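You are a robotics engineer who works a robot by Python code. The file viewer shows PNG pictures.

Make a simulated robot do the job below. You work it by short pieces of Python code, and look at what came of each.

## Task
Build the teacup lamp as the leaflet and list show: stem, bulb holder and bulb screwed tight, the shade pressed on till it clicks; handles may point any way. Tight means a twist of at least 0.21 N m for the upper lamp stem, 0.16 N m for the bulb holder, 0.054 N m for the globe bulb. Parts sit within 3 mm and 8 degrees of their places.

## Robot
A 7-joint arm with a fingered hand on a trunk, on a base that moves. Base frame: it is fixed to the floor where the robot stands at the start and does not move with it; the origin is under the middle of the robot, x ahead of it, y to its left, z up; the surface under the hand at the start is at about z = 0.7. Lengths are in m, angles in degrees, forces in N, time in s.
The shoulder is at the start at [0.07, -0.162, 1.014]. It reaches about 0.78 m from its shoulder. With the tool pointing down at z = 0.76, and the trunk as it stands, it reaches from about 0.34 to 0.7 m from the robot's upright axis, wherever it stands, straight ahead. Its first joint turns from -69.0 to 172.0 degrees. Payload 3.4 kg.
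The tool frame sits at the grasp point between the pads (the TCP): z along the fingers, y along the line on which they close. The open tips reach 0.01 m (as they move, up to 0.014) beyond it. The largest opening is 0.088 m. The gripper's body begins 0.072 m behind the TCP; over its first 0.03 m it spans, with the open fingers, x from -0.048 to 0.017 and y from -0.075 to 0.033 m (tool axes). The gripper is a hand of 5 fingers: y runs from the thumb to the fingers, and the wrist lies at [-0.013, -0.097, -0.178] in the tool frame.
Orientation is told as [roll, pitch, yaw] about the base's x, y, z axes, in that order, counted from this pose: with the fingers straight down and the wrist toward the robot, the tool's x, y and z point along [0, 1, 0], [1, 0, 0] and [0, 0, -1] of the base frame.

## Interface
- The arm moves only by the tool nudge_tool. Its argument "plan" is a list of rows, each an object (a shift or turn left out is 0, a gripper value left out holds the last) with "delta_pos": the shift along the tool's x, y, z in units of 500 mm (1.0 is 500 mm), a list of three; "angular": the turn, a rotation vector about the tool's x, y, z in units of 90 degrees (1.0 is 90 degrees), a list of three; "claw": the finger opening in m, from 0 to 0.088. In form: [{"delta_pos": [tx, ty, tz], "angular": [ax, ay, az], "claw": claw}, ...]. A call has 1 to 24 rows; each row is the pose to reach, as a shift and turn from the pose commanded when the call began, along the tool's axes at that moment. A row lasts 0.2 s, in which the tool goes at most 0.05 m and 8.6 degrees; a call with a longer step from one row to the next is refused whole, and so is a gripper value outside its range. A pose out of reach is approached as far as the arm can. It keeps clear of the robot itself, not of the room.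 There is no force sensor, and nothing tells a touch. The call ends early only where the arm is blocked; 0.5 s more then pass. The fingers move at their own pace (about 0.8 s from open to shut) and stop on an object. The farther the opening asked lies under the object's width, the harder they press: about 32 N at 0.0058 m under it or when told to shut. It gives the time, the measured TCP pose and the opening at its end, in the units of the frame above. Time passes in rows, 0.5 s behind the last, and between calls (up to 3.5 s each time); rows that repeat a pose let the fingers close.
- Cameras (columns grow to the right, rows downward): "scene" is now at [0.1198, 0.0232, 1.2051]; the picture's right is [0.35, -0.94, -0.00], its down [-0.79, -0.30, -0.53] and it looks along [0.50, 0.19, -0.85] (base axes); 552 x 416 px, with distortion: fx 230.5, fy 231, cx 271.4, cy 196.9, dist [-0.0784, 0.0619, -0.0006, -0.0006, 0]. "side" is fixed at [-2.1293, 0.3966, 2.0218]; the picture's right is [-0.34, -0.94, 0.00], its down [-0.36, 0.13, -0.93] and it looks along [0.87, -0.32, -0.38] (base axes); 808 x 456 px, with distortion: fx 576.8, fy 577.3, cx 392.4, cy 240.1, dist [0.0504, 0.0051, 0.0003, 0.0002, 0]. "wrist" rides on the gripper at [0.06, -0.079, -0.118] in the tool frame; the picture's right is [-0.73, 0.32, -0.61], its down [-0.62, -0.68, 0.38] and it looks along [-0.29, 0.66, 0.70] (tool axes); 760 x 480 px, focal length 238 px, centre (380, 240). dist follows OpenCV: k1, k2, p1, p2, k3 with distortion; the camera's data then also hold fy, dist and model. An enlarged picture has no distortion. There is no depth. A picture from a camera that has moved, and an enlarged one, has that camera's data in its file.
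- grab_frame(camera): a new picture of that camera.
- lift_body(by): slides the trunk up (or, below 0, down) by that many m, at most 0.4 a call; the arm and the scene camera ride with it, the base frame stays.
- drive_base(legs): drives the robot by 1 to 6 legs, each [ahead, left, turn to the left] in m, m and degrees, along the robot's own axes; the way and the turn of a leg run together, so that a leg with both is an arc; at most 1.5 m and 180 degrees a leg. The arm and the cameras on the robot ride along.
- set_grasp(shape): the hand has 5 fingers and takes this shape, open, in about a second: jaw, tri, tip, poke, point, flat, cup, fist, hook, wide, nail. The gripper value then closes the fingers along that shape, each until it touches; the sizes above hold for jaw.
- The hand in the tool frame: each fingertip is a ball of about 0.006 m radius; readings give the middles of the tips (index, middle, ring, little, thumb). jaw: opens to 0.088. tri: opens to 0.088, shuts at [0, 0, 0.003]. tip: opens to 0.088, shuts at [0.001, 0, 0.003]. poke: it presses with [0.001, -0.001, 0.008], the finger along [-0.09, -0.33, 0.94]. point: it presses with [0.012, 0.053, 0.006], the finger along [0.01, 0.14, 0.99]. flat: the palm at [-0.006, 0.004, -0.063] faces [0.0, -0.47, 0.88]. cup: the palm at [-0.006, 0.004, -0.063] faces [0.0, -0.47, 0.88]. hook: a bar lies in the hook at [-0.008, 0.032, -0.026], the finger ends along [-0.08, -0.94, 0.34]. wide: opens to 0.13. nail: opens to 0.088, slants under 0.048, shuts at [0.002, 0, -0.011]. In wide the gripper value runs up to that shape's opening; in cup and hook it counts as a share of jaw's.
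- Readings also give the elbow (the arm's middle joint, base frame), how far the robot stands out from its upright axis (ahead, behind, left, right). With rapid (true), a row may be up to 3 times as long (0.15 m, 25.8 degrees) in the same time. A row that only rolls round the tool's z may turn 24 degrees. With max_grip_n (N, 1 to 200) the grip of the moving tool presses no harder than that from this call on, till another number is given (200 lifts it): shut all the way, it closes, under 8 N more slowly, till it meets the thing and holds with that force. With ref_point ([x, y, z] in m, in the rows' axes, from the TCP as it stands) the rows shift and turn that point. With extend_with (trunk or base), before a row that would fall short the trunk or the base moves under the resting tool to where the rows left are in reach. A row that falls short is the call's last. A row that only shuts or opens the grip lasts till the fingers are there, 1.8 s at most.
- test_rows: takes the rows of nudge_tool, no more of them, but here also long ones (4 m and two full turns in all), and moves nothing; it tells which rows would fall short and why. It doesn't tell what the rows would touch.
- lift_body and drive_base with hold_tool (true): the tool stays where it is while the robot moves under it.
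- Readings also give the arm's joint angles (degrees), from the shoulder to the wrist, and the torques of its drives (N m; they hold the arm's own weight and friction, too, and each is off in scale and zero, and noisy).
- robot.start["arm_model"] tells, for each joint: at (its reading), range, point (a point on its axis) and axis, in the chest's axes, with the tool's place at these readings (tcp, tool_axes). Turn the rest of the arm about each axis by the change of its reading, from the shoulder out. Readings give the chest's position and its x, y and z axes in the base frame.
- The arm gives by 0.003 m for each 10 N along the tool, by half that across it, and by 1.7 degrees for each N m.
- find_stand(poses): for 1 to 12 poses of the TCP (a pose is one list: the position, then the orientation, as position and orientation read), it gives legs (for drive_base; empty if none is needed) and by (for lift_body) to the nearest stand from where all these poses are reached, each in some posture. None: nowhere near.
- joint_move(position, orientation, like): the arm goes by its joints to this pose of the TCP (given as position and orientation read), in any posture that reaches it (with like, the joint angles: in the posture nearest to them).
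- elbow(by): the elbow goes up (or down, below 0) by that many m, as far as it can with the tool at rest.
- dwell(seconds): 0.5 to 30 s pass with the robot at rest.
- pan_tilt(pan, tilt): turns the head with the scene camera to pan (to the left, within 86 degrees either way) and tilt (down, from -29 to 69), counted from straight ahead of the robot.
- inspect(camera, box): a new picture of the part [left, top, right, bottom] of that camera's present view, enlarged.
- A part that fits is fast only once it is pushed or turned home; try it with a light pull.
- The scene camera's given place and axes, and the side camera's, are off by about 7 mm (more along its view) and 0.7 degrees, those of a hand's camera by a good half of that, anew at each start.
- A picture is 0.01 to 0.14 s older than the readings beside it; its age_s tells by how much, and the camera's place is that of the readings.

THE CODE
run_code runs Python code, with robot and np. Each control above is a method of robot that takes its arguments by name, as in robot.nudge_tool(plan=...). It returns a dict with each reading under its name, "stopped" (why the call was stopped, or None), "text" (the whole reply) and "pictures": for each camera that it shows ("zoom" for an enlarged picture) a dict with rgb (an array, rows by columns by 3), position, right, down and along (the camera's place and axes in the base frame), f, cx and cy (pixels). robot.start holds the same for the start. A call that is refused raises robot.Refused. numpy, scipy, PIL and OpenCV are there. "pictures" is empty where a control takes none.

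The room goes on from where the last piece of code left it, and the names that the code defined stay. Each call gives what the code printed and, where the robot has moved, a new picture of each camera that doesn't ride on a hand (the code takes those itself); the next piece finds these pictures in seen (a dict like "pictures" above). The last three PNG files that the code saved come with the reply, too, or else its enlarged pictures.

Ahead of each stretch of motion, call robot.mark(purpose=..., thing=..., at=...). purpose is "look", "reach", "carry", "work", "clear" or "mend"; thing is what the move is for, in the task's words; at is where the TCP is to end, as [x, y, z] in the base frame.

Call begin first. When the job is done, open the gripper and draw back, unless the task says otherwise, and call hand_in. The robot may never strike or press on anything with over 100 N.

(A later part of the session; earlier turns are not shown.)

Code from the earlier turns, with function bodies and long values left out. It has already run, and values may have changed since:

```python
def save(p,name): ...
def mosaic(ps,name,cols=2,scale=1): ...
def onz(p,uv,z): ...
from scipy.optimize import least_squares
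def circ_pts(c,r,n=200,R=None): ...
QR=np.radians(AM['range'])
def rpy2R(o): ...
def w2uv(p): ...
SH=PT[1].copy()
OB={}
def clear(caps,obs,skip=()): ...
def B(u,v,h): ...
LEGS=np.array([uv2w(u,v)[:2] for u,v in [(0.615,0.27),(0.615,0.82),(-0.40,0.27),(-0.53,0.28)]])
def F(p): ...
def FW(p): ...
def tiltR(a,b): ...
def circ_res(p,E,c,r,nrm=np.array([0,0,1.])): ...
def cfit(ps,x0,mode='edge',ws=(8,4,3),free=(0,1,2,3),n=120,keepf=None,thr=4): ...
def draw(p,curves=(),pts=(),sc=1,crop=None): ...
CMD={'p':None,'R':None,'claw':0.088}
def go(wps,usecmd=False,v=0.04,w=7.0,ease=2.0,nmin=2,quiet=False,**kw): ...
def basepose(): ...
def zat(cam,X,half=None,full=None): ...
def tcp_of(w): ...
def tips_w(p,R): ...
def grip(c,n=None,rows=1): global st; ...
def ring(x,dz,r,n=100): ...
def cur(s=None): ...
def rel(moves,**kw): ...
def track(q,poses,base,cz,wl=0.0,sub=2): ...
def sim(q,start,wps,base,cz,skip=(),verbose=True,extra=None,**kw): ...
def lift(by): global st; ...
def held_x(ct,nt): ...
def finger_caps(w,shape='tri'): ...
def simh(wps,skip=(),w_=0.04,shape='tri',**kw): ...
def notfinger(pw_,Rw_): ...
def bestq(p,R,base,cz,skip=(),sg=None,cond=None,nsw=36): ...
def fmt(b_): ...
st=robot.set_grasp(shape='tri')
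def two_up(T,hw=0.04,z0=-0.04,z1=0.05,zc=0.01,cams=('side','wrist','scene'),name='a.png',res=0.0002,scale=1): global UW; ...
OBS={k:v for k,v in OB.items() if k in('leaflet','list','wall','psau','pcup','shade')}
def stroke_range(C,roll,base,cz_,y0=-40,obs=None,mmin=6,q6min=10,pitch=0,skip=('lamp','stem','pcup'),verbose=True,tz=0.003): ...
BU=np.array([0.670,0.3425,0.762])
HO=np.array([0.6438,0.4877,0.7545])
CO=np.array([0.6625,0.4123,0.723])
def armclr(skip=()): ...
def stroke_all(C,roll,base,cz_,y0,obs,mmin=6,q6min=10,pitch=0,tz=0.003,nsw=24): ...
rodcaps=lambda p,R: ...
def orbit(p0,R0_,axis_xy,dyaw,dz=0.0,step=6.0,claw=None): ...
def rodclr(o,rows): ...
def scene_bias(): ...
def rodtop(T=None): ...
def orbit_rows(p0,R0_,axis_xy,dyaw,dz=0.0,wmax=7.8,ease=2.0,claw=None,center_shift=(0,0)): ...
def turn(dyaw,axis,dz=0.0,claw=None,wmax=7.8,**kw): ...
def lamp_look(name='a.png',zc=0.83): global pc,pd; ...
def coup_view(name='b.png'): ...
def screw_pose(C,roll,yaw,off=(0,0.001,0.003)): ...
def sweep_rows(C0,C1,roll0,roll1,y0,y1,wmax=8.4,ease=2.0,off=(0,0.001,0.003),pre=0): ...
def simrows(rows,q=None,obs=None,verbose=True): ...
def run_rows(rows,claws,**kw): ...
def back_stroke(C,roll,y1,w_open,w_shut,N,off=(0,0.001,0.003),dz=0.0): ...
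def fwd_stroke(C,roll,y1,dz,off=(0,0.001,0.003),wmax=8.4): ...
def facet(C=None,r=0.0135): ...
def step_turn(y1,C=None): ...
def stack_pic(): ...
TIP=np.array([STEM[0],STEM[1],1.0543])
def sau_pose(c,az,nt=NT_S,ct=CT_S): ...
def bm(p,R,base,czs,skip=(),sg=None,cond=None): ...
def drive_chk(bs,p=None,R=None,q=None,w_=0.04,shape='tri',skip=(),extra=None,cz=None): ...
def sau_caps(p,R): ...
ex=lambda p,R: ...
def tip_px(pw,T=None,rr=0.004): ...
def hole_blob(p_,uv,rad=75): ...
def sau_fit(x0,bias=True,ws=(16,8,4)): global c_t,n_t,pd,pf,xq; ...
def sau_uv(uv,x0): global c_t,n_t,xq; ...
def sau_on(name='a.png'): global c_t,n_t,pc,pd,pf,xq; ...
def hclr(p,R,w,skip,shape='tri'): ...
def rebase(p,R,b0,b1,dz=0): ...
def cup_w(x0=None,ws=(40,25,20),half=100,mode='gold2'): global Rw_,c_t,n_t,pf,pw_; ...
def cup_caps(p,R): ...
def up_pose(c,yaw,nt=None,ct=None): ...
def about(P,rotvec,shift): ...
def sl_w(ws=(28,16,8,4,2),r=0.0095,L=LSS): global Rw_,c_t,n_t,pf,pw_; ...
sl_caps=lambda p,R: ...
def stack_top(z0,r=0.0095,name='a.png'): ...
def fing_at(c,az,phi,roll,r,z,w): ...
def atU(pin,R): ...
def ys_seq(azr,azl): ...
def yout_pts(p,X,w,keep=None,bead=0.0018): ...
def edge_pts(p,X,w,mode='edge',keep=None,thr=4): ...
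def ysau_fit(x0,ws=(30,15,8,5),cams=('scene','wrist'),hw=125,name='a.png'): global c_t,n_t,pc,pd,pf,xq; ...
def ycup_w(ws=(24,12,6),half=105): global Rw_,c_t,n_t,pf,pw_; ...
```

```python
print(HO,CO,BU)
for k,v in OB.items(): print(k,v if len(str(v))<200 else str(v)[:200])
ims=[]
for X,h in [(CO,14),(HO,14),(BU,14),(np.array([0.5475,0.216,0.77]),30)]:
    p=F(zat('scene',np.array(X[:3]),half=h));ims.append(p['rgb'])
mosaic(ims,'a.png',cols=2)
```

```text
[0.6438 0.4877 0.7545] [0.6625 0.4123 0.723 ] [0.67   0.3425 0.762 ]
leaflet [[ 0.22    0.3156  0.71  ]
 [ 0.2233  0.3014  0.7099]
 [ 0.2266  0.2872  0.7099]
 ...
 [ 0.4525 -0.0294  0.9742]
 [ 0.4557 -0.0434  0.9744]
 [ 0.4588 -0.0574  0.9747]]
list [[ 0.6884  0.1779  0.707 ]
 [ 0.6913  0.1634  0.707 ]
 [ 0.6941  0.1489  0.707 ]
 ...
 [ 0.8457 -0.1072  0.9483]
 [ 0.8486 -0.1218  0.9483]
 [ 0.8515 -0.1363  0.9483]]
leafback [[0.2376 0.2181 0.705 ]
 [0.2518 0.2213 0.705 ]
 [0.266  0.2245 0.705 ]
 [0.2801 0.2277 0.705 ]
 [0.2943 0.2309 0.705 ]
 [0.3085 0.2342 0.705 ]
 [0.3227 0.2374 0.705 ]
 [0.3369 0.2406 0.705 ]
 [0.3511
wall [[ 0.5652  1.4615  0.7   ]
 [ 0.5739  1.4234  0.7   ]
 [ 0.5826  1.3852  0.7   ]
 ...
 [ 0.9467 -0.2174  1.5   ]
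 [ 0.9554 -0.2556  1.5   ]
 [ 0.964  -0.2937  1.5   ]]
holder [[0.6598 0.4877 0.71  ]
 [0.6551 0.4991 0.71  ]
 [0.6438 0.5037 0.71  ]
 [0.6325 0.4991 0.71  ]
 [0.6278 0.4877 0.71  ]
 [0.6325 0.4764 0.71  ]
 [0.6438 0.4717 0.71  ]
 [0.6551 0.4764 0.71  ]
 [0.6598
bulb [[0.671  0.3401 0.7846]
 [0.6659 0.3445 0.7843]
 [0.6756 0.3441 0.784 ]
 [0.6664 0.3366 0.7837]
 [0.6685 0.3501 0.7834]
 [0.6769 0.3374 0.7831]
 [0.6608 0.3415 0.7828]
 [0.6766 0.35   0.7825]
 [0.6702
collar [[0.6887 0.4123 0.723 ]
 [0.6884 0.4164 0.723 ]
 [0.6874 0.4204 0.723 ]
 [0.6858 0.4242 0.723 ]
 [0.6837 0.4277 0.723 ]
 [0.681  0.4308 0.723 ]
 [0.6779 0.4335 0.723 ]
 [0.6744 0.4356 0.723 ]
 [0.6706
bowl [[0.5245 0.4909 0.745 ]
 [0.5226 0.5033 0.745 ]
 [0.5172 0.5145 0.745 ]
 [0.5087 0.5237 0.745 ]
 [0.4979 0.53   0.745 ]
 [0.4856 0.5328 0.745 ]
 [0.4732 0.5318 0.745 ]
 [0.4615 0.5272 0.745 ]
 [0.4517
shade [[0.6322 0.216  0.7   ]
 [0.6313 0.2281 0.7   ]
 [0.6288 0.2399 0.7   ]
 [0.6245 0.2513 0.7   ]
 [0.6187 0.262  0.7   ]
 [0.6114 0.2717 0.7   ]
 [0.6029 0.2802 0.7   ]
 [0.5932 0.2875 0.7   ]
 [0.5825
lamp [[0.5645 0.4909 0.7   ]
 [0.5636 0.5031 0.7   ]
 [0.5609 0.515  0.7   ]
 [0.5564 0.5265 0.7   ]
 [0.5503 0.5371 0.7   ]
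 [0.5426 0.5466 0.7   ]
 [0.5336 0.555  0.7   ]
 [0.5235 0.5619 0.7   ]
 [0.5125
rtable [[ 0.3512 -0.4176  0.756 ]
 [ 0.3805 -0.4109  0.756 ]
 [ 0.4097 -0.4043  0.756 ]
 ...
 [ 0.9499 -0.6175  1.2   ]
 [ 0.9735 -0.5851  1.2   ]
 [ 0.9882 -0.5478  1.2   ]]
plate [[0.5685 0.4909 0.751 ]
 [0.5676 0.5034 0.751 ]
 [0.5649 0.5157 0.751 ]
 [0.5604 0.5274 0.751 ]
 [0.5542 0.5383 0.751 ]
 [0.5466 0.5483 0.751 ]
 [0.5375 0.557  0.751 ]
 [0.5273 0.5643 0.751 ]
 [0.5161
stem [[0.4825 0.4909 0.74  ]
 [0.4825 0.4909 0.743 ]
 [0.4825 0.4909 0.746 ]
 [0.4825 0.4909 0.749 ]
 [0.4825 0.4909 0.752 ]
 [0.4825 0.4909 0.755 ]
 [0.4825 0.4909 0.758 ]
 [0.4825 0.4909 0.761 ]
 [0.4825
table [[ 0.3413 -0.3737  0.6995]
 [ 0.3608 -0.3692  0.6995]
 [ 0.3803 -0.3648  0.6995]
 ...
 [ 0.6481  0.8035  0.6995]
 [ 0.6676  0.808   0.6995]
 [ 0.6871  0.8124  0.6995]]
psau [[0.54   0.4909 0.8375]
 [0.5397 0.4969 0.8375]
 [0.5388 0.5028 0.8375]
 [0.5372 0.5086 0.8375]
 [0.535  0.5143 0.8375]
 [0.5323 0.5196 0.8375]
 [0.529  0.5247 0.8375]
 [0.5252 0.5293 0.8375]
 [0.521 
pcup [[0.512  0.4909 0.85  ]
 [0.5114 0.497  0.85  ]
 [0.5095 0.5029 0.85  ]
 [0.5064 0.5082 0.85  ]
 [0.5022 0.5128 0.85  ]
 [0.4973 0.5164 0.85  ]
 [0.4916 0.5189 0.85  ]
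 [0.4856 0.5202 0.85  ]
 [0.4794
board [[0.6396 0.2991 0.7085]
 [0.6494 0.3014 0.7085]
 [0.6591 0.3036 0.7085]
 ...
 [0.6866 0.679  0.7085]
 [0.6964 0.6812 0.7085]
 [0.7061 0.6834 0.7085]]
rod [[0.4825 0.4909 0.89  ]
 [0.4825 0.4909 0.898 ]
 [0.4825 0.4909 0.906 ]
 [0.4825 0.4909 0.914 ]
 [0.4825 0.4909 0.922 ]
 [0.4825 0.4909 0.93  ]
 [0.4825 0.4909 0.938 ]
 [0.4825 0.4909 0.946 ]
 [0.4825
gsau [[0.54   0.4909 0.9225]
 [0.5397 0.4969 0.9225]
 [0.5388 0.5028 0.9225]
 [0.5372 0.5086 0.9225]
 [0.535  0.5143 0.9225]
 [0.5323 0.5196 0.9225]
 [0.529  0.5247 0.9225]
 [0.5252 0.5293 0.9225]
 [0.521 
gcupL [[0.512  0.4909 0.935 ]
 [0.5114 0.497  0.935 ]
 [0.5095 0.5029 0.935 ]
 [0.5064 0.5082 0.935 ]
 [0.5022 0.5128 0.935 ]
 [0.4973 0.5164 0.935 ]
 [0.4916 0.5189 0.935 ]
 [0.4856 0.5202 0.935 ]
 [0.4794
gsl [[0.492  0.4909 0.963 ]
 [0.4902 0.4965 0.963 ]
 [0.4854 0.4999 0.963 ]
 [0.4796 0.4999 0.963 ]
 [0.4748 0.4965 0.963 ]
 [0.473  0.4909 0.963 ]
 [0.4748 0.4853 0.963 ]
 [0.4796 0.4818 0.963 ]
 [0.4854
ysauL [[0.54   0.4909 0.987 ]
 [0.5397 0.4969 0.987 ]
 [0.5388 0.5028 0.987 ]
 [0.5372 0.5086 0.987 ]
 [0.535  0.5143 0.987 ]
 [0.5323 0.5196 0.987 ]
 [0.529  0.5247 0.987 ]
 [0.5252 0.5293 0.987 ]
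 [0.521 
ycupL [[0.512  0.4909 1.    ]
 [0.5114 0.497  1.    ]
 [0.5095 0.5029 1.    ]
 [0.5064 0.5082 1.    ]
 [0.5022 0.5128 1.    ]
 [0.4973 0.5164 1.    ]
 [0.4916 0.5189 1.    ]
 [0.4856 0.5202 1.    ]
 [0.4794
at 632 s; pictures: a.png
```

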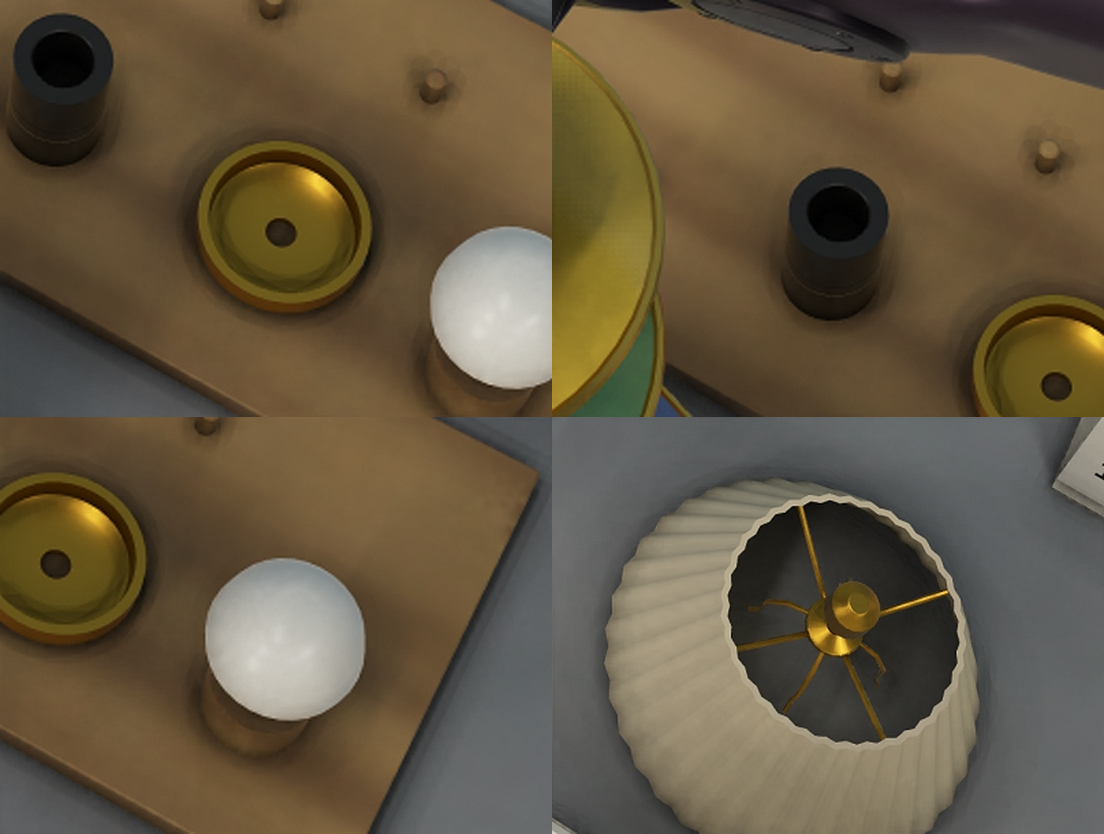

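```python
print(np.degrees(QR).round(),SH,basepose()); print(list(OBS.keys())); print(LEGS)
print(robot.start['arm_model'])
import time
OBL={k:v for k,v in OB.items() if k not in('rod','stem','table','holder','collar','bulb','board')}
for roll in (0,):
  for y0 in (40,80):
    t=time.time();print(roll,y0,end=' ');stroke_range(np.array([TIP[0],TIP[1],1.075]),roll,basepose()[0],1.45,y0=y0,obs=OBL);print(time.time()-t)
```

```text
[[ -66.  170.]
 [ -23.  147.]
 [-147.  147.]
 [   2.  144.]
 [-164.  164.]
 [ -81.   81.]
 [-172.  172.]] [ 0.0693 -0.1595  0.0004] ((0.1863, 0.1802, 23.3), 1.4318)
['leaflet', 'list', 'wall', 'shade', 'psau', 'pcup', 'rod']
[[ 0.127   0.6595]
 [ 0.6634  0.7814]
 [ 0.3519 -0.3302]
 [ 0.3905 -0.4548]]
{'at': [73.36, 61.55, -50.74, 92.31, 66.63, -80.93, 24.12], 'range': [[-66.0, 170.0], [-23.0, 147.0], [-147.0, 147.0], [2.0, 144.0], [-164.0, 164.0], [-81.0, 81.0], [-172.0, 172.0]], 'point': [[0.0693, -0.0929, 0.0003], [0.0693, -0.1595, 0.0004], [0.1116, -0.241, -0.012], [0.2341, -0.4206, -0.0293], [0.316, -0.4115, 0.0021], [0.4606, -0.3396, 0.076], [0.4937, -0.3398, 0.0321]], 'axis': [[0.0, -1.0, 0.0022], [-0.2857, -0.0021, -0.9583], [0.4565, -0.8796, -0.1342], [-0.3121, -0.2995, 0.9016], [0.8141, 0.4048, 0.4163], [0.3257, -0.9119, 0.2499], [0.603, -0.0032, -0.7977]], 'slides': [False, False, False, False, False, False, False], 'tcp': [0.5577, -0.3277, -0.1017], 'tool_axes': [[0.0003, 1.0, -0.0038], [1.0, -0.0003, 0.0015], [0.0015, -0.0038, -1.0]]}
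0 40 100..40 (60)  q_start [  93   -5 -136   93   37  -14   69] q_mid [  79   -7 -120   98   34  -72  110] q_end [  79   -7 -120   98   34  -72  110]
0.25275111198425293
0 80 170..56 (114)  q_start [  71   -9 -103   51  120  -70  -96] q_mid [  69    7 -106   98   36  -50   54] q_end [  62    4 -101   99   24  -71   76]
0.7880086898803711
at 632 s; pictures: none, as the robot has not moved
```

```python
print('lamp uv',w2uv(TIP[:2]),'legs',[w2uv(l) for l in LEGS],'shade',w2uv(np.array([0.5475,0.216])),'HO',w2uv(HO[:2]),'BU',w2uv(BU[:2]))
T_=np.array([w2uv(x[:2]) for x in OB['table']]);print(T_.min(0),T_.max(0))
print({k:st[k] for k in st if k not in('text','pictures')})
```

```text
lamp uv [0.3718 0.5793 0.    ] legs [array([0.615, 0.27 , 0.   ]), array([0.615, 0.82 , 0.   ]), array([-0.4 ,  0.27,  0.  ]), array([-0.53,  0.28,  0.  ])] shade [0.0893 0.5817 0.    ] HO [0.3329 0.7359 0.    ] BU [0.1856 0.7292 0.    ]
[-0.44  0.25  0.  ] [0.64 0.85 0.  ]
{'stopped': None, 'time': 632.4, 'position': [0.482, 0.4908, 1.0897], 'orientation': [1.0, -0.8, 82.6], 'grip_width': 0.0338, 'shape': 'tri', 'fingertips': [[0.0082, 0.0224, 0.0038], [-0.0069, 0.0234, 0.0033], [-0.0212, -0.0055, -0.0458], [-0.0316, -0.0056, -0.0527], [-0.0002, -0.0235, 0.0017]], 'joint angles': [61.2, 10.1, -91.6, 101.8, 38.6, -58.0, 39.7], 'joint torques': [13.69, -2.55, 4.43, 1.97, -0.16, 0.5, 0.16], 'elbow': [0.5735, 0.1448, 1.281], "joints allow a turn about the tool's z of": [30.0, -110.0], 'trunk travel left (down, up)': [-0.918, 0.022], 'robot x, y, heading': [0.1863, 0.1802, 23.3], 'stands out': [0.449, 0.261, 0.261, 0.261], 'chest position': [0.1872, 0.1824, 1.4318], 'chest axes': [[0.9194, 0.3932, -0.0008], [-0.3932, 0.9194, 0.0006], [0.0009, -0.0002, 1.0]], 'head pan, tilt': [20.6, 57.7]}
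at 632 s; pictures: none, as the robot has not moved
```

```python
t=time.time()
b3=basepose()[0]
for z in (1.075,1.115):
  for roll in (-30,-15,0,15,30):
    print(z,roll,end=' ');stroke_range(np.array([TIP[0],TIP[1],z]),roll,b3,1.45,y0=90,obs=OBL,q6min=6)
print(time.time()-t)
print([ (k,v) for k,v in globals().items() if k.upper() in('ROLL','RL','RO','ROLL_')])
```

```text
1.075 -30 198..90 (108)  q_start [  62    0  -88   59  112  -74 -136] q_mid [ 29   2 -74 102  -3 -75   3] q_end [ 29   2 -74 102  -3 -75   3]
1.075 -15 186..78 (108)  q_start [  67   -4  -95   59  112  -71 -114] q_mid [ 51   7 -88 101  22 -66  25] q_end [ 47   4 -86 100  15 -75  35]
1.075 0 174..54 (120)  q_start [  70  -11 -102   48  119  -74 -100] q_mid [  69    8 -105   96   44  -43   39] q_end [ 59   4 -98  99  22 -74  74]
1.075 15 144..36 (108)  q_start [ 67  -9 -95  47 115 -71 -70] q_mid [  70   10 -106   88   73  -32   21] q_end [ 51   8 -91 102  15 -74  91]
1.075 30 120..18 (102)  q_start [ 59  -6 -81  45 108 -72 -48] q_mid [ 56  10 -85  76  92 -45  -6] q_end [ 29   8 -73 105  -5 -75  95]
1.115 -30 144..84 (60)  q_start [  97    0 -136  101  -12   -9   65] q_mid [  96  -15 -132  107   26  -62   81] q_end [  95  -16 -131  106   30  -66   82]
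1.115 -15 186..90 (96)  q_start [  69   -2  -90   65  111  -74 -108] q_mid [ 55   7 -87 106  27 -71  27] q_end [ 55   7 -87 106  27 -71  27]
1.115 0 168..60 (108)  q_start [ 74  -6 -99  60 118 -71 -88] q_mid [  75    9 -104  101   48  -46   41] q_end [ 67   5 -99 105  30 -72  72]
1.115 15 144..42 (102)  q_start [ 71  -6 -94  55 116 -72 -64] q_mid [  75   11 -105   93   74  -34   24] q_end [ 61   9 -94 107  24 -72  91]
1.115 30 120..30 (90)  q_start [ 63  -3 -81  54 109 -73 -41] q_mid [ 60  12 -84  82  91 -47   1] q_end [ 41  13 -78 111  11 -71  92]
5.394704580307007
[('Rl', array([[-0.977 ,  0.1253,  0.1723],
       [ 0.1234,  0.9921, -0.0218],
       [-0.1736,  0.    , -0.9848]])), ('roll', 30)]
at 632 s; pictures: none, as the robot has not moved
```

```python
t=time.time();RES={}
OBQ={k:v[::3] for k,v in OBL.items() if k in('leaflet','list','wall','shade','ycupL','ysauL')}
def best_range(C,roll,b,cz_=1.45):
    best=None
    for y0 in (b[2]+30,b[2]+70,b[2]+110):
        r=stroke_range(C,roll,b,cz_,y0=int(y0),obs=OBQ,q6min=6,verbose=False)
        if r and (best is None or r[0][0]-r[1][0]>best[0][0]-best[1][0]): best=r
    return best
for u,v in [(0.134,0.222),(0.22,0.222),(0.30,0.222),(0.22,0.14),(0.32,0.12),(0.05,0.222)]:
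    out=''
    for h in (-20,0,20,40,60):
        r=best_range(np.array([TIP[0],TIP[1],1.085]),0,B(u,v,h));RES[(u,v,h)]=r
        out+='  h%d: '%h+('none' if r is None else '%d..%d(%d)'%(r[0][0],r[1][0],r[0][0]-r[1][0]))
    print(u,v,out,round(time.time()-t))
```

```text
0.134 0.222   h-20: none  h0: 152..50(102)  h20: 180..60(120)  h40: 196..70(126)  h60: 210..66(144) 3
0.22 0.222   h-20: 128..44(84)  h0: 172..52(120)  h20: 194..62(132)  h40: 214..64(150)  h60: 212..92(120) 8
0.3 0.222   h-20: 164..44(120)  h0: 176..50(126)  h20: 206..56(150)  h40: 202..82(120)  h60: 192..96(96) 11
0.22 0.14   h-20: 98..38(60)  h0: 152..32(120)  h20: 168..42(126)  h40: 184..46(138)  h60: 162..54(108) 14
0.32 0.12   h-20: 130..16(114)  h0: 148..28(120)  h20: 164..38(126)  h40: 180..30(150)  h60: 162..42(120) 17
0.05 0.222   h-20: none  h0: none  h20: 166..46(120)  h40: 182..62(120)  h60: 198..66(132) 19
at 632 s; pictures: none, as the robot has not moved
```

```python
OB['ysl']=np.vstack([circ_pts(np.array([TIP[0],TIP[1],z]),0.0095,10) for z in (1.028,1.0365)])
def fitc(X,r): 
    p=F(zat('scene',np.array(X[:3]),half=14));return p
pC=fitc(CO,0.026)
x=cfit([pC],list(CO)+[0.026],'edge',(8,4,2),free=(0,1,3));print('collar',x)
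save(draw(pC,[circ_pts(x[:3],x[3],60)]),'a.png')
b3=basepose()[0]
for yaw in range(30,101,10):
    R_=rpy2R([0,0,yaw]);p_=np.array([CO[0],CO[1],0.7203])-R_@[0.0003,0.001,0.003]
    print(yaw,'clr %.3f %s'%hclr(p_,R_,0.068,('collar','board','table'))[:2],[fmt(bestq(p_,R_,b3,cz,skip=('collar','board','table'),sg=-1,nsw=24)) for cz in (1.18,1.24)])
```

```text
collar [0.6614 0.4121 0.723  0.026  0.     0.    ]
Traceback (most recent call last):
  File "code309", line 6, in <module>
    save(draw(pC,[circ_pts(x[:3],x[3],60)]),'a.png')
    ~~~~^^^^^^^^^^^^^^^^^^^^^^^^^^^^^^^^^^^^^^^^^^^^
  File "code1", line 7, in save
    Image.fromarray(p['rgb']).save(name)
                    ~^^^^^^^
IndexError: only integers, slices (`:`), ellipsis (`...`), numpy.newaxis (`None`) and integer or boolean arrays are valid indices
at 632 s; pictures: 2473_zoom.png
```

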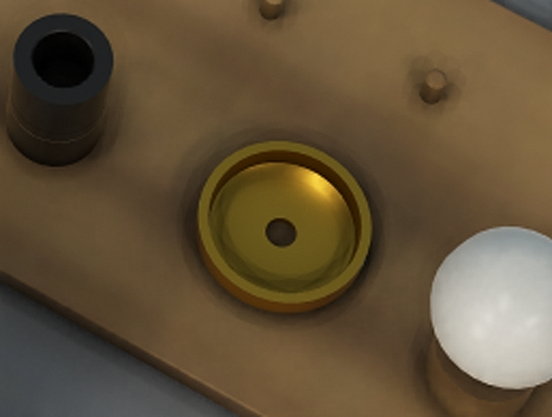

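```python
b3=basepose()[0]
for yaw in range(30,101,10):
    R_=rpy2R([0,0,yaw]);p_=np.array([CO[0],CO[1],0.7203])-R_@[0.0003,0.001,0.003]
    print(yaw,'clr %.3f %s'%hclr(p_,R_,0.068,('collar','board','table'))[:2],[fmt(bestq(p_,R_,b3,cz,skip=('collar','board','table'),sg=-1,nsw=24)) for cz in (1.18,1.24)])
```

```text
30 clr 0.011 bulb ['m30 [  68   12 -116   76   27  -51   96] ez1.05', 'm32 [ 46   9 -87  60  13 -47  73] ez1.02']
40 clr 0.014 bulb ['m34 [  60   17 -102   76   25  -47   75] ez1.02', 'm34 [ 46  11 -87  60  18 -40  62] ez1.03']
50 clr 0.013 bulb ['m41 [  61   18 -103   75   30  -39   63] ez1.03', 'm36 [ 47  13 -87  59  26 -33  48] ez1.03']
60 clr 0.012 bulb ['m43 [ 53  20 -87  73  38 -38  34] ez1.00', 'm36 [ 48  13 -87  57  39 -28  27] ez1.03']
70 clr 0.005 bulb ['m43 [ 54  20 -87  70  52 -33  14] ez1.00', 'm36 [ 49  13 -87  53  60 -24   0] ez1.04']
80 clr -0.001 bulb ['m42 [ 55  19 -87  66  69 -32 -10] ez1.01', 'm34 [ 50  11 -87  47  84 -26 -31] ez1.04']
90 clr -0.004 bulb ['m40 [ 56  17 -87  60  86 -34 -34] ez1.01', 'm31 [ 51   8 -87  38 103 -31 -58] ez1.05']
100 clr -0.005 bulb ['m38 [ 57  15 -87  53 100 -40 -55] ez1.01', 'm21 [  55    2 -101   23  134  -39  -86] ez1.06']
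at 632 s; pictures: none, as the robot has not moved
```

```python
CTC=np.array([0.0003,0.001,0.003]);YC=55;RC=rpy2R([0,0,YC])
CO=np.array([0.662,0.4122,0.723]);pg=np.array([CO[0],CO[1],0.7203])-RC@CTC
dz=0.19;hov=pg+[0,0,0.045]
wps=[([0.56,0.465,1.092],rpy2R([0,0,72]),0.05),([0.645,0.42,1.04],rpy2R([0,0,60]),0.068),(hov+[0,0,dz],RC,0.068)]
r=simh(wps,w_=0.06,skip=('rod','stem'))
b,cz=basepose()
o=track(r['q'],[(hov,RC),(pg,RC)],b,cz-dz);print([(x[0].round(),round(x[3])) for x in o],clear([(o[-1][4],o[-1][1],0.055),(o[-1][1],o[-1][2],0.048)],OB))
if r['m']>8 and r['err']<1e-3 and r['arm'][0]>0.02 and r['hand'][0]>0.01:
    robot.mark(purpose='reach',thing='brass collar',at=[float(v) for v in pg])
    go(wps,usecmd=True);lift(-dz)
    z=zat('wrist',CO,half=70);pf=FW(z);pw_,Rw_=tcp_of(z);nf=notfinger(pw_,Rw_)
    pC=F(zat('scene',CO,half=16))
    x=cfit([pf],list(CO)+[0.026],'edge',(14,8,4,2),free=(0,1),keepf=lambda p,X,x:nf(p,X));print(x,cfit.err,cur()[0])
    mosaic([draw(pf,[circ_pts(x[:3],x[3],60)]),draw(pC,[circ_pts(x[:3],x[3],60)])],'a.png')
```

```text
q [ 51  18 -88  70  31 -38  42] margin 24 err 0.000 |q6|min 38 dq 7 ez 1.24 arm 0.155 wall hand 0.051 ysl rows 9
[(array([ 51.,  18., -88.,  70.,  31., -38.,  42.]), 41), (array([ 48.,  13., -89.,  58.,  31., -30.,  40.]), 36)] (np.float64(0.07026467798920072), 'leaflet', 0)
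t 635.1 pos [0.6617, 0.4107, 0.9583] rpy [0.1, -0.2, 55.1] w 0.0684 q [51.3, 18.2, -88.6, 71.4, 30.7, -38.1, 43.4] elbow [0.5624, 0.092, 1.2422] chest z 1.4313 stopped None
  rows 9 err mm [ 0.3 -0.2 -0.2] deg [ 0.19 -0.05  0.1 ]
t 638.0 pos [0.6611, 0.4122, 0.7679] rpy [0.0, -0.2, 55.1] w 0.0684 q [51.3, 18.1, -88.6, 71.2, 30.8, -38.0, 43.3] elbow [0.5574, 0.0911, 1.054] chest z 1.2418 stopped None
[0.6623 0.4117 0.723  0.026  0.     0.    ] (0.2736376495138379, 109) [0.6617 0.4112 0.7681]
at 638 s; pictures: scene, side, a.png
```

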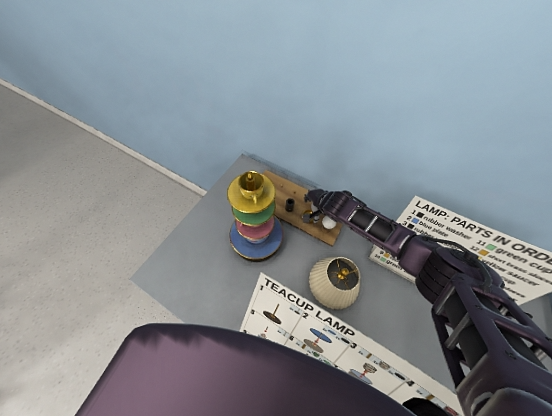

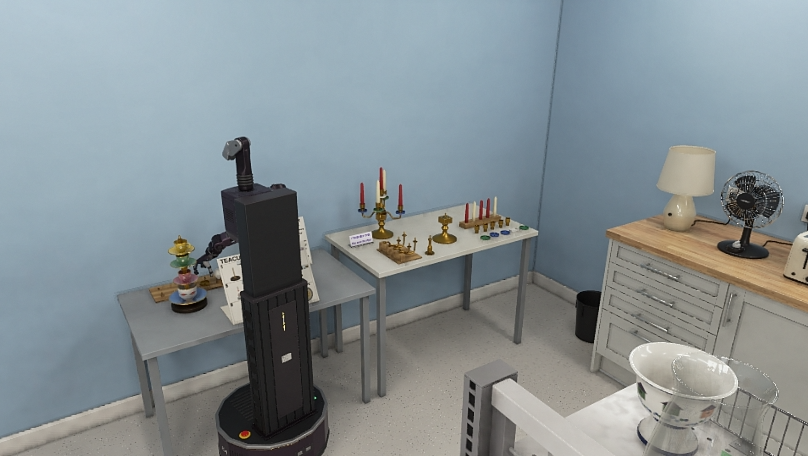

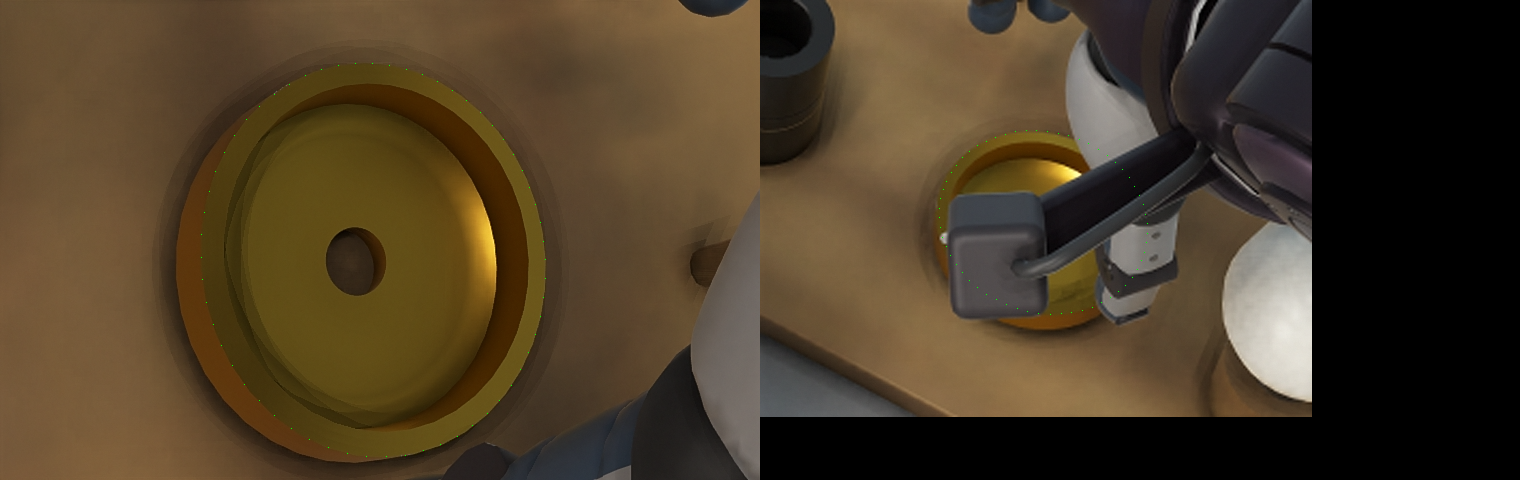

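```python
xo=cfit([pf],list(x[:4]),'edge',(4,2),free=(0,1,3),keepf=lambda p,X,x:nf(p,X));print('outer',xo,cfit.err)
c=xo[:3];Cs=[]
v=pf['position']-c;v[2]=0;v/=np.linalg.norm(v)
for nm,zz,rr,side in [('outer band bottom',0.717,xo[3],1),('inner top',0.723,0.0228,0),('inner band bottom',0.717,0.0228,-1),('hole top',0.7115,0.0048,0)]:
    y=cfit([pf],[c[0],c[1],zz,rr],'edge',(14,8,4,2),free=(2,) if side else (2,3),keepf=lambda p,X,x:nf(p,X)&(((X-c)@v)*side>=0.4*rr*abs(side)));print(nm,y[:4],cfit.err);Cs.append(circ_pts(y[:3],y[3],80))
mosaic([draw(pf,Cs)],'a.png',cols=1,scale=1.6)
```

```text
outer [0.6623 0.4117 0.723  0.026  0.     0.    ] (0.24229860139822368, 108)
outer band bottom [0.6623 0.4117 0.715  0.026 ] (0.20647078585230627, 44)
inner top [0.6623 0.4117 0.723  0.023 ] (0.18712504773058125, 118)
inner band bottom [0.6623 0.4117 0.7148 0.0228] (0.4790169332801275, 42)
hole top [0.6623 0.4117 0.714  0.0047] (0.07792745906000229, 120)
at 638 s; pictures: a.png
```

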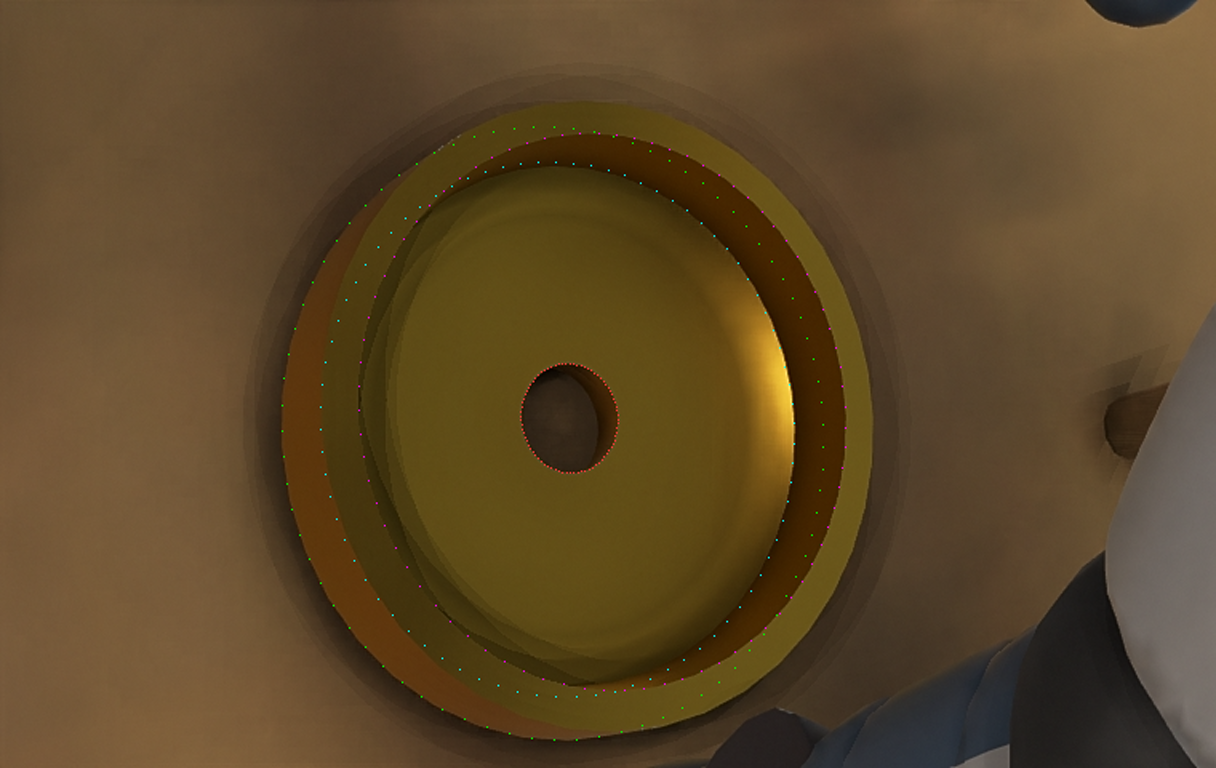

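```python
CO=np.array([0.6623,0.4117,0.723]);pg=np.array([CO[0],CO[1],0.7193])-RC@CTC
e=cur()[0]-CMD['p'];print(e)
go([(pg-e*[1,1,0]+[0,0,0.0005],RC,0.062)],usecmd=True,v=0.015)
z=zat('wrist',CO,half=110);pf=FW(z);pw_,Rw_=tcp_of(z);nf=notfinger(pw_,Rw_)
x=cfit([pf],list(CO)+[0.023],'edge',(8,4,2),free=(0,1,2),keepf=lambda p,X,x:nf(p,X));print(x,cfit.err,'in tool',Rw_.T@(x[:3]-pw_),st['fingertips'])
mosaic([draw(pf,[circ_pts(x[:3],x[3],60)])],'a.png',cols=1)
```

```text
[ 0.     -0.0001 -0.0002]
t 639.5 pos [0.6628, 0.4101, 0.7217] rpy [0.1, 0.0, 55.3] w 0.0629 q [47.6, 13.1, -89.2, 58.3, 30.5, -29.6, 40.5] elbow [0.539, 0.1103, 1.0349] chest z 1.2419 stopped None
  rows 6 err mm [ 0.7  0.1 -1. ] deg [0.12 0.04 0.22]
[0.6569 0.4105 0.73   0.023  0.     0.    ] (0.3435610810871003, 49) in tool [ 0.004 -0.004 -0.008] [[0.0069, 0.0362, 0.0043], [-0.0078, 0.0369, 0.0026], [-0.0212, -0.0055, -0.0458], [-0.0296, -0.0061, -0.0519], [0.0006, -0.0369, 0.003]]
at 640 s; pictures: scene, side, a.png
```

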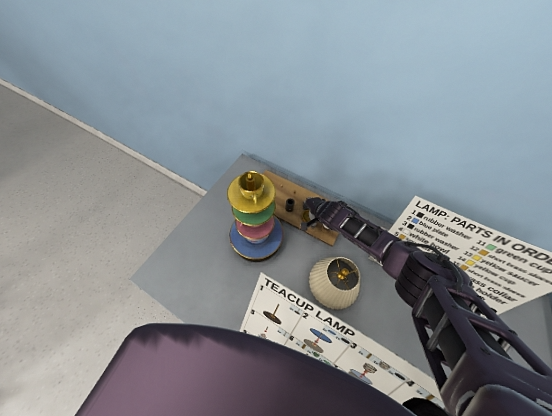

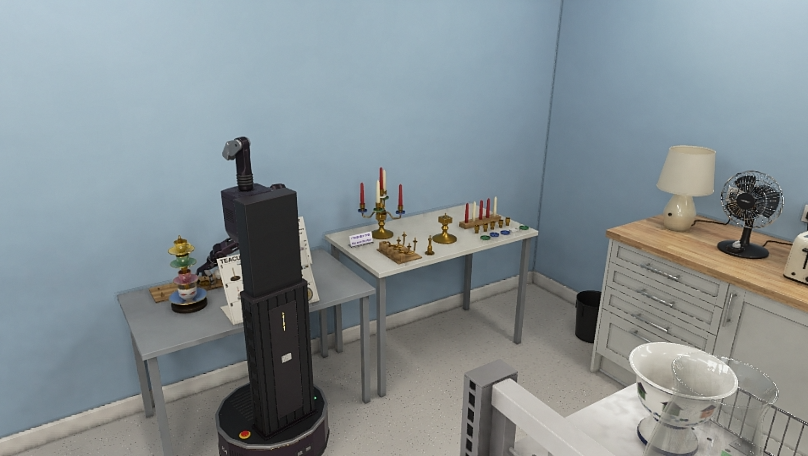

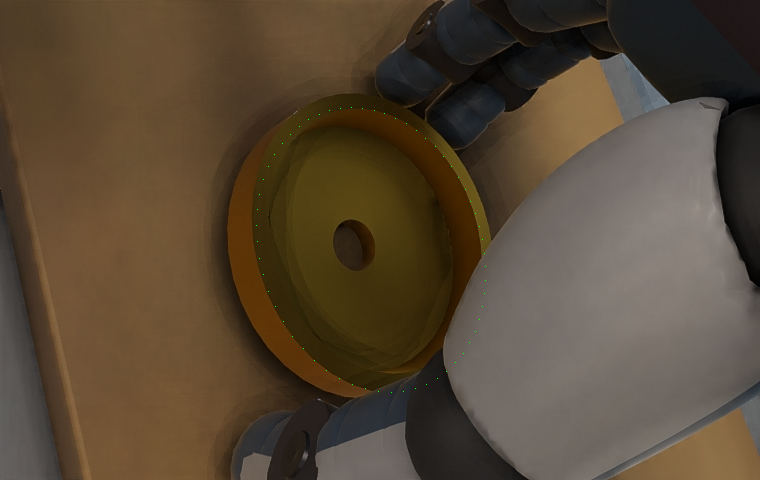

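```python
def bright(p,g=None):
    q=dict(p);a=p['rgb'].astype('f4');g=g or min(2.5,150/np.percentile(a.max(2),70));q['rgb']=np.clip(a*g,0,255).astype('u1');return q
def multifit(p,x0,circles,ws=(8,4,2),free=(0,1,2),keep=None,thr=3,n=100):
    """circles: (dz,r,side) side +1 near half, -1 far half, 0 all"""
    x=np.array(list(x0)+[0,0][:5-len(x0)],float);free=list(free)
    for w in ws:
        Rr=tiltR(x[3],x[4]);v=p['position']-x[:3];v-=Rr[:,2]*(v@Rr[:,2]);v/=np.linalg.norm(v);Es=[]
        for dz_,r,side in circles:
            c=x[:3]+Rr[:,2]*dz_;X=circ_pts(c,r,n,Rr);k=np.ones(n,bool) if side==0 else ((X-c)@v*side>0.3*r)
            if keep: k&=keep(p,X)
            Es.append(edge_pts(p,X,w,'edge',k,thr))
        def f(y):
            z=x.copy();z[free]=y;nn=tiltR(z[3],z[4])[:,2]
            return np.concatenate([circ_res(p,E,z[:3]+nn*dz_,r,nn) for E,(dz_,r,_) in zip(Es,circles) if len(E)])
        s=least_squares(f,x[free],loss='cauchy',f_scale=0.6,x_scale=[1e-3 if i<3 else 0.02 for i in free]);x[free]=s.x
    multifit.err=(round(float(np.median(np.abs(s.fun))),2),len(s.fun));multifit.C=[ring(x,dz_,r,70) for dz_,r,_ in circles]
    return x
COL=[(0,0.026,0),(0,0.023,0),(-0.008,0.026,1),(-0.009,0.0047,0)]
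pb=bright(pf);x=multifit(pb,list(CO),COL,ws=(6,4,2),keep=nf);print(x,multifit.err,'in tool',Rw_.T@(x[:3]-pw_))
mosaic([draw(pb,multifit.C)],'a.png',cols=1)
```

```text
[0.6618 0.4111 0.7227 0.     0.    ] (0.59, 125) in tool [ 0.0003 -0.0008 -0.0008]
at 640 s; pictures: a.png
```

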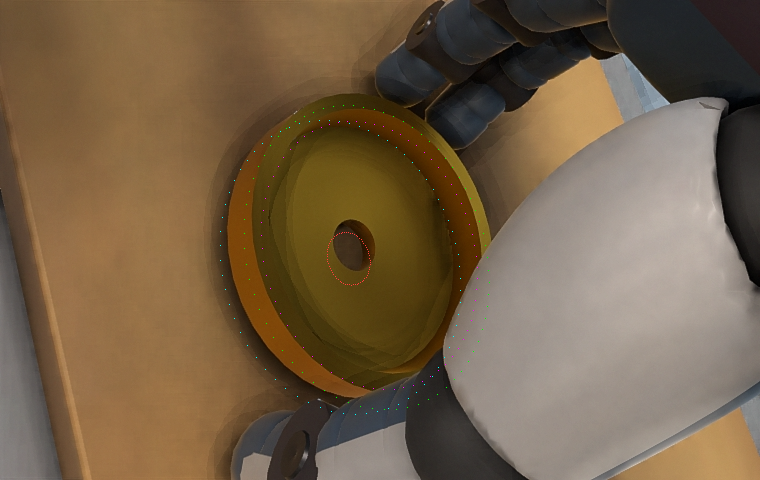

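```python
c0=onz(pb,np.array([354,245.]),0.714);c0=np.ravel(c0);print(c0)
x=multifit(pb,[c0[0],c0[1],0.723],COL,ws=(6,4,2),keep=nf);print(x,multifit.err,'in tool',Rw_.T@(x[:3]-pw_),pw_,cur()[0],st['position'])
x5=multifit(pb,x,COL,ws=(3,2),free=(0,1,2,3,4),keep=nf);print(x5[:3],np.degrees(x5[3:]),multifit.err)
mosaic([draw(pb,multifit.C+[tips_w(pw_,Rw_)])],'a.png',cols=1)
```

```text
[0.6632 0.4134 0.714 ]
[0.663  0.4134 0.7234 0.     0.    ] (0.16, 264) in tool [ 0.0007  0.0018 -0.0015] [0.6625 0.4115 0.7219] [0.6627 0.4108 0.7218] [0.6628, 0.4101, 0.7217]
[0.663  0.4134 0.7234] [0.2557 0.1409] (0.14, 264)
at 640 s; pictures: a.png
```

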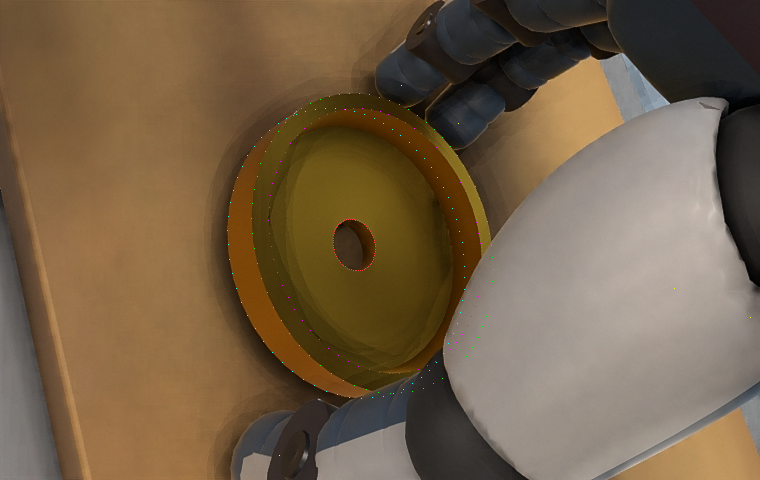

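```python
grip(0.0455,10)
robot.mark(purpose='carry',thing='brass collar',at=[0.4825,0.4909,1.05])
rel([[0,0,0.05]],v=0.018)
c_t=Rw_.T@(x[:3]-pw_);n_t=np.array([0,0,-1.])
def col_w(ws=(8,4,2),half=110,name='a.png',show_=True):
    global pf,pb,c_t,n_t,pw_,Rw_
    x0=held_x(c_t,n_t);z=zat('wrist',x0[:3],half=half);pf=FW(z);pb=bright(pf);pw_,Rw_=tcp_of(z);x0[:3]+=pw_-cur()[0];nf=notfinger(pw_,Rw_)
    x=multifit(pb,x0,COL,ws=ws,free=(0,1,2,3,4),keep=nf);c_t=Rw_.T@(x[:3]-pw_);n_t=Rw_.T@tiltR(*x[3:])[:,2]
    print('rim',x[:3],'tilt',np.degrees(x[3:]).round(1),multifit.err,'c_t',c_t,'n_t',n_t,np.array(st['fingertips'])[[0,1,4]].tolist())
    if show_: mosaic([draw(pb,multifit.C)],name,cols=1)
    return x
x=col_w(ws=(12,8,4,2))
```

```text
grip w 0.0457 tips [[0.007, 0.0284, 0.0029], [-0.0068, 0.0288, 0.0034], [-0.0201, -0.0053, -0.0519], [-0.0309, -0.0058, -0.056], [0.0006, -0.0307, 0.0031]] stopped None
t 643.4 pos [0.662, 0.4112, 0.7722] rpy [0.0, -0.1, 55.1] w 0.0458 q [50.7, 18.6, -86.9, 72.5, 30.6, -39.3, 42.3] elbow [0.5566, 0.0867, 1.0518] chest z 1.2419 stopped None
  rows 5 err mm [0.3 0.2 0.2] deg [ 0.14 -0.07  0.11]
rim [0.6617 0.4113 0.7753] tilt [1.3 1.2] (0.12, 231) c_t [ 0.0011  0.0001 -0.0014] n_t [-0.0293 -0.0024 -0.9996] [[0.007, 0.0287, 0.0028], [-0.0068, 0.0288, 0.0034], [0.0006, -0.0307, 0.0031]]
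at 643 s; pictures: scene, side, a.png
```

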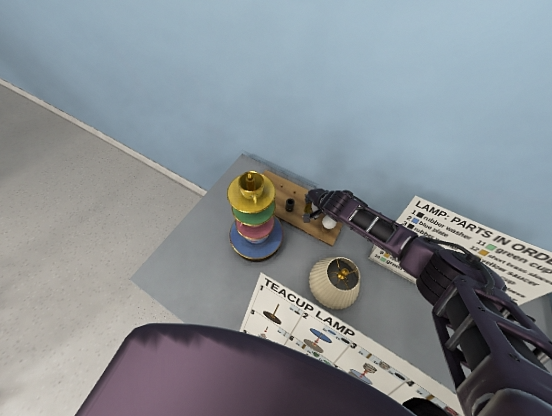

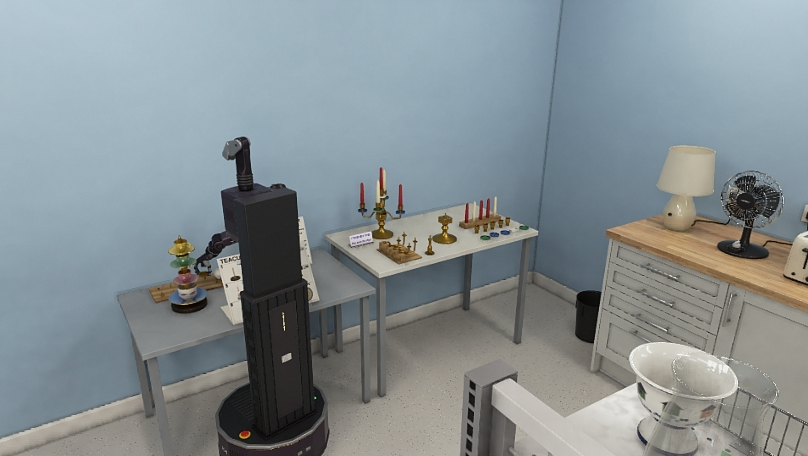

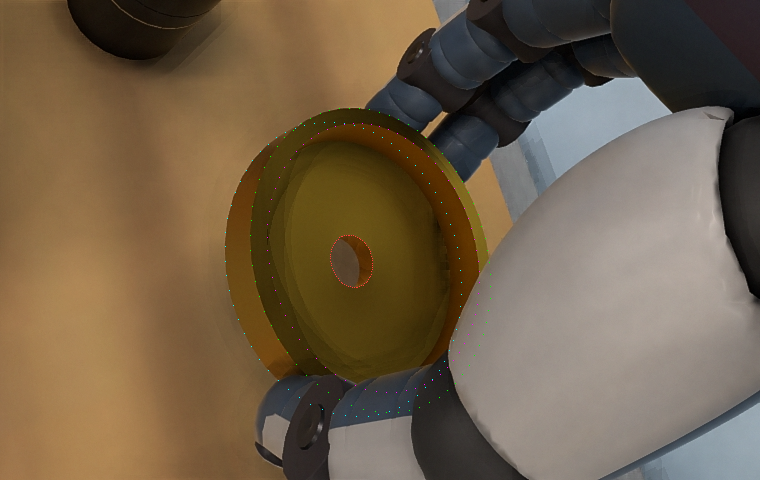

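```python
zH=FW(zat('wrist',HO-[0,0,0.02],half=75));zHs=F(zat('scene',HO-[0,0,0.02],half=16))
OB.pop('collar',None)
YW=82.8;pt,Rt=up_pose([TIP[0],TIP[1],1.0543+0.014+0.009],YW)
wps=[([0.645,0.425,1.04],rpy2R([0,0,60])),([0.57,0.468,1.092],rpy2R([0,0,73])),(pt+[0.01,0,0.012],Rt),(pt,Rt,None,0.012)]
b,cz=basepose();r=sim(st['joint angles'],(CMD['p']+[0,0,0.19],CMD['R']),wps,b,cz+0.19,skip=('rod','stem'),extra=finger_caps(0.046))
if r['m']>8 and r['err']<1e-3 and r['arm'][0]>0.02 and r['hand'][0]>0.01:
    lift(0.19);go(wps,usecmd=True)
    x=col_w(name='b.png',show_=False)
    two_up(np.array(TIP),z0=-0.03,z1=0.05,cams=('side','wrist'))
    mosaic([bright(zH)['rgb'],bright(zHs)['rgb']],'b.png')
```

```text
q [ 60   9 -92 100  36 -59  39] margin 22 err 0.000 |q6|min 39 dq 6 ez 1.25 arm 0.155 wall hand 0.034 ysl rows 10
t 646.3 pos [0.662, 0.41, 0.9614] rpy [0.1, 0.0, 55.1] w 0.0455 q [51.6, 18.6, -88.5, 72.4, 30.9, -38.7, 43.5] elbow [0.56, 0.0918, 1.2458] chest z 1.432 stopped None
t 648.8 pos [0.4823, 0.4894, 1.0748] rpy [-1.3, 0.2, 82.9] w 0.0461 q [59.8, 9.0, -92.6, 100.1, 36.0, -58.8, 39.0] elbow [0.5698, 0.1476, 1.2749] chest z 1.4323 stopped None
  rows 10 err mm [-0.9 -0.4 -0.8] deg [0.03 0.38 0.09]
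rim [0.4812 0.4914 1.0761] tilt [-0.5 -2.7] (0.15, 241) c_t [ 0.0019  0.0001 -0.0007] n_t [ 0.0249  0.0015 -0.9997] [[0.0078, 0.0294, 0.0036], [-0.0068, 0.0292, 0.0028], [0.0001, -0.0306, 0.0025]]
side l [ 0.04 -1.  ] elev 20.3
wrist l [ 0.67 -0.74] elev 54.6
at 649 s; pictures: scene, side, a.png, b.png
```

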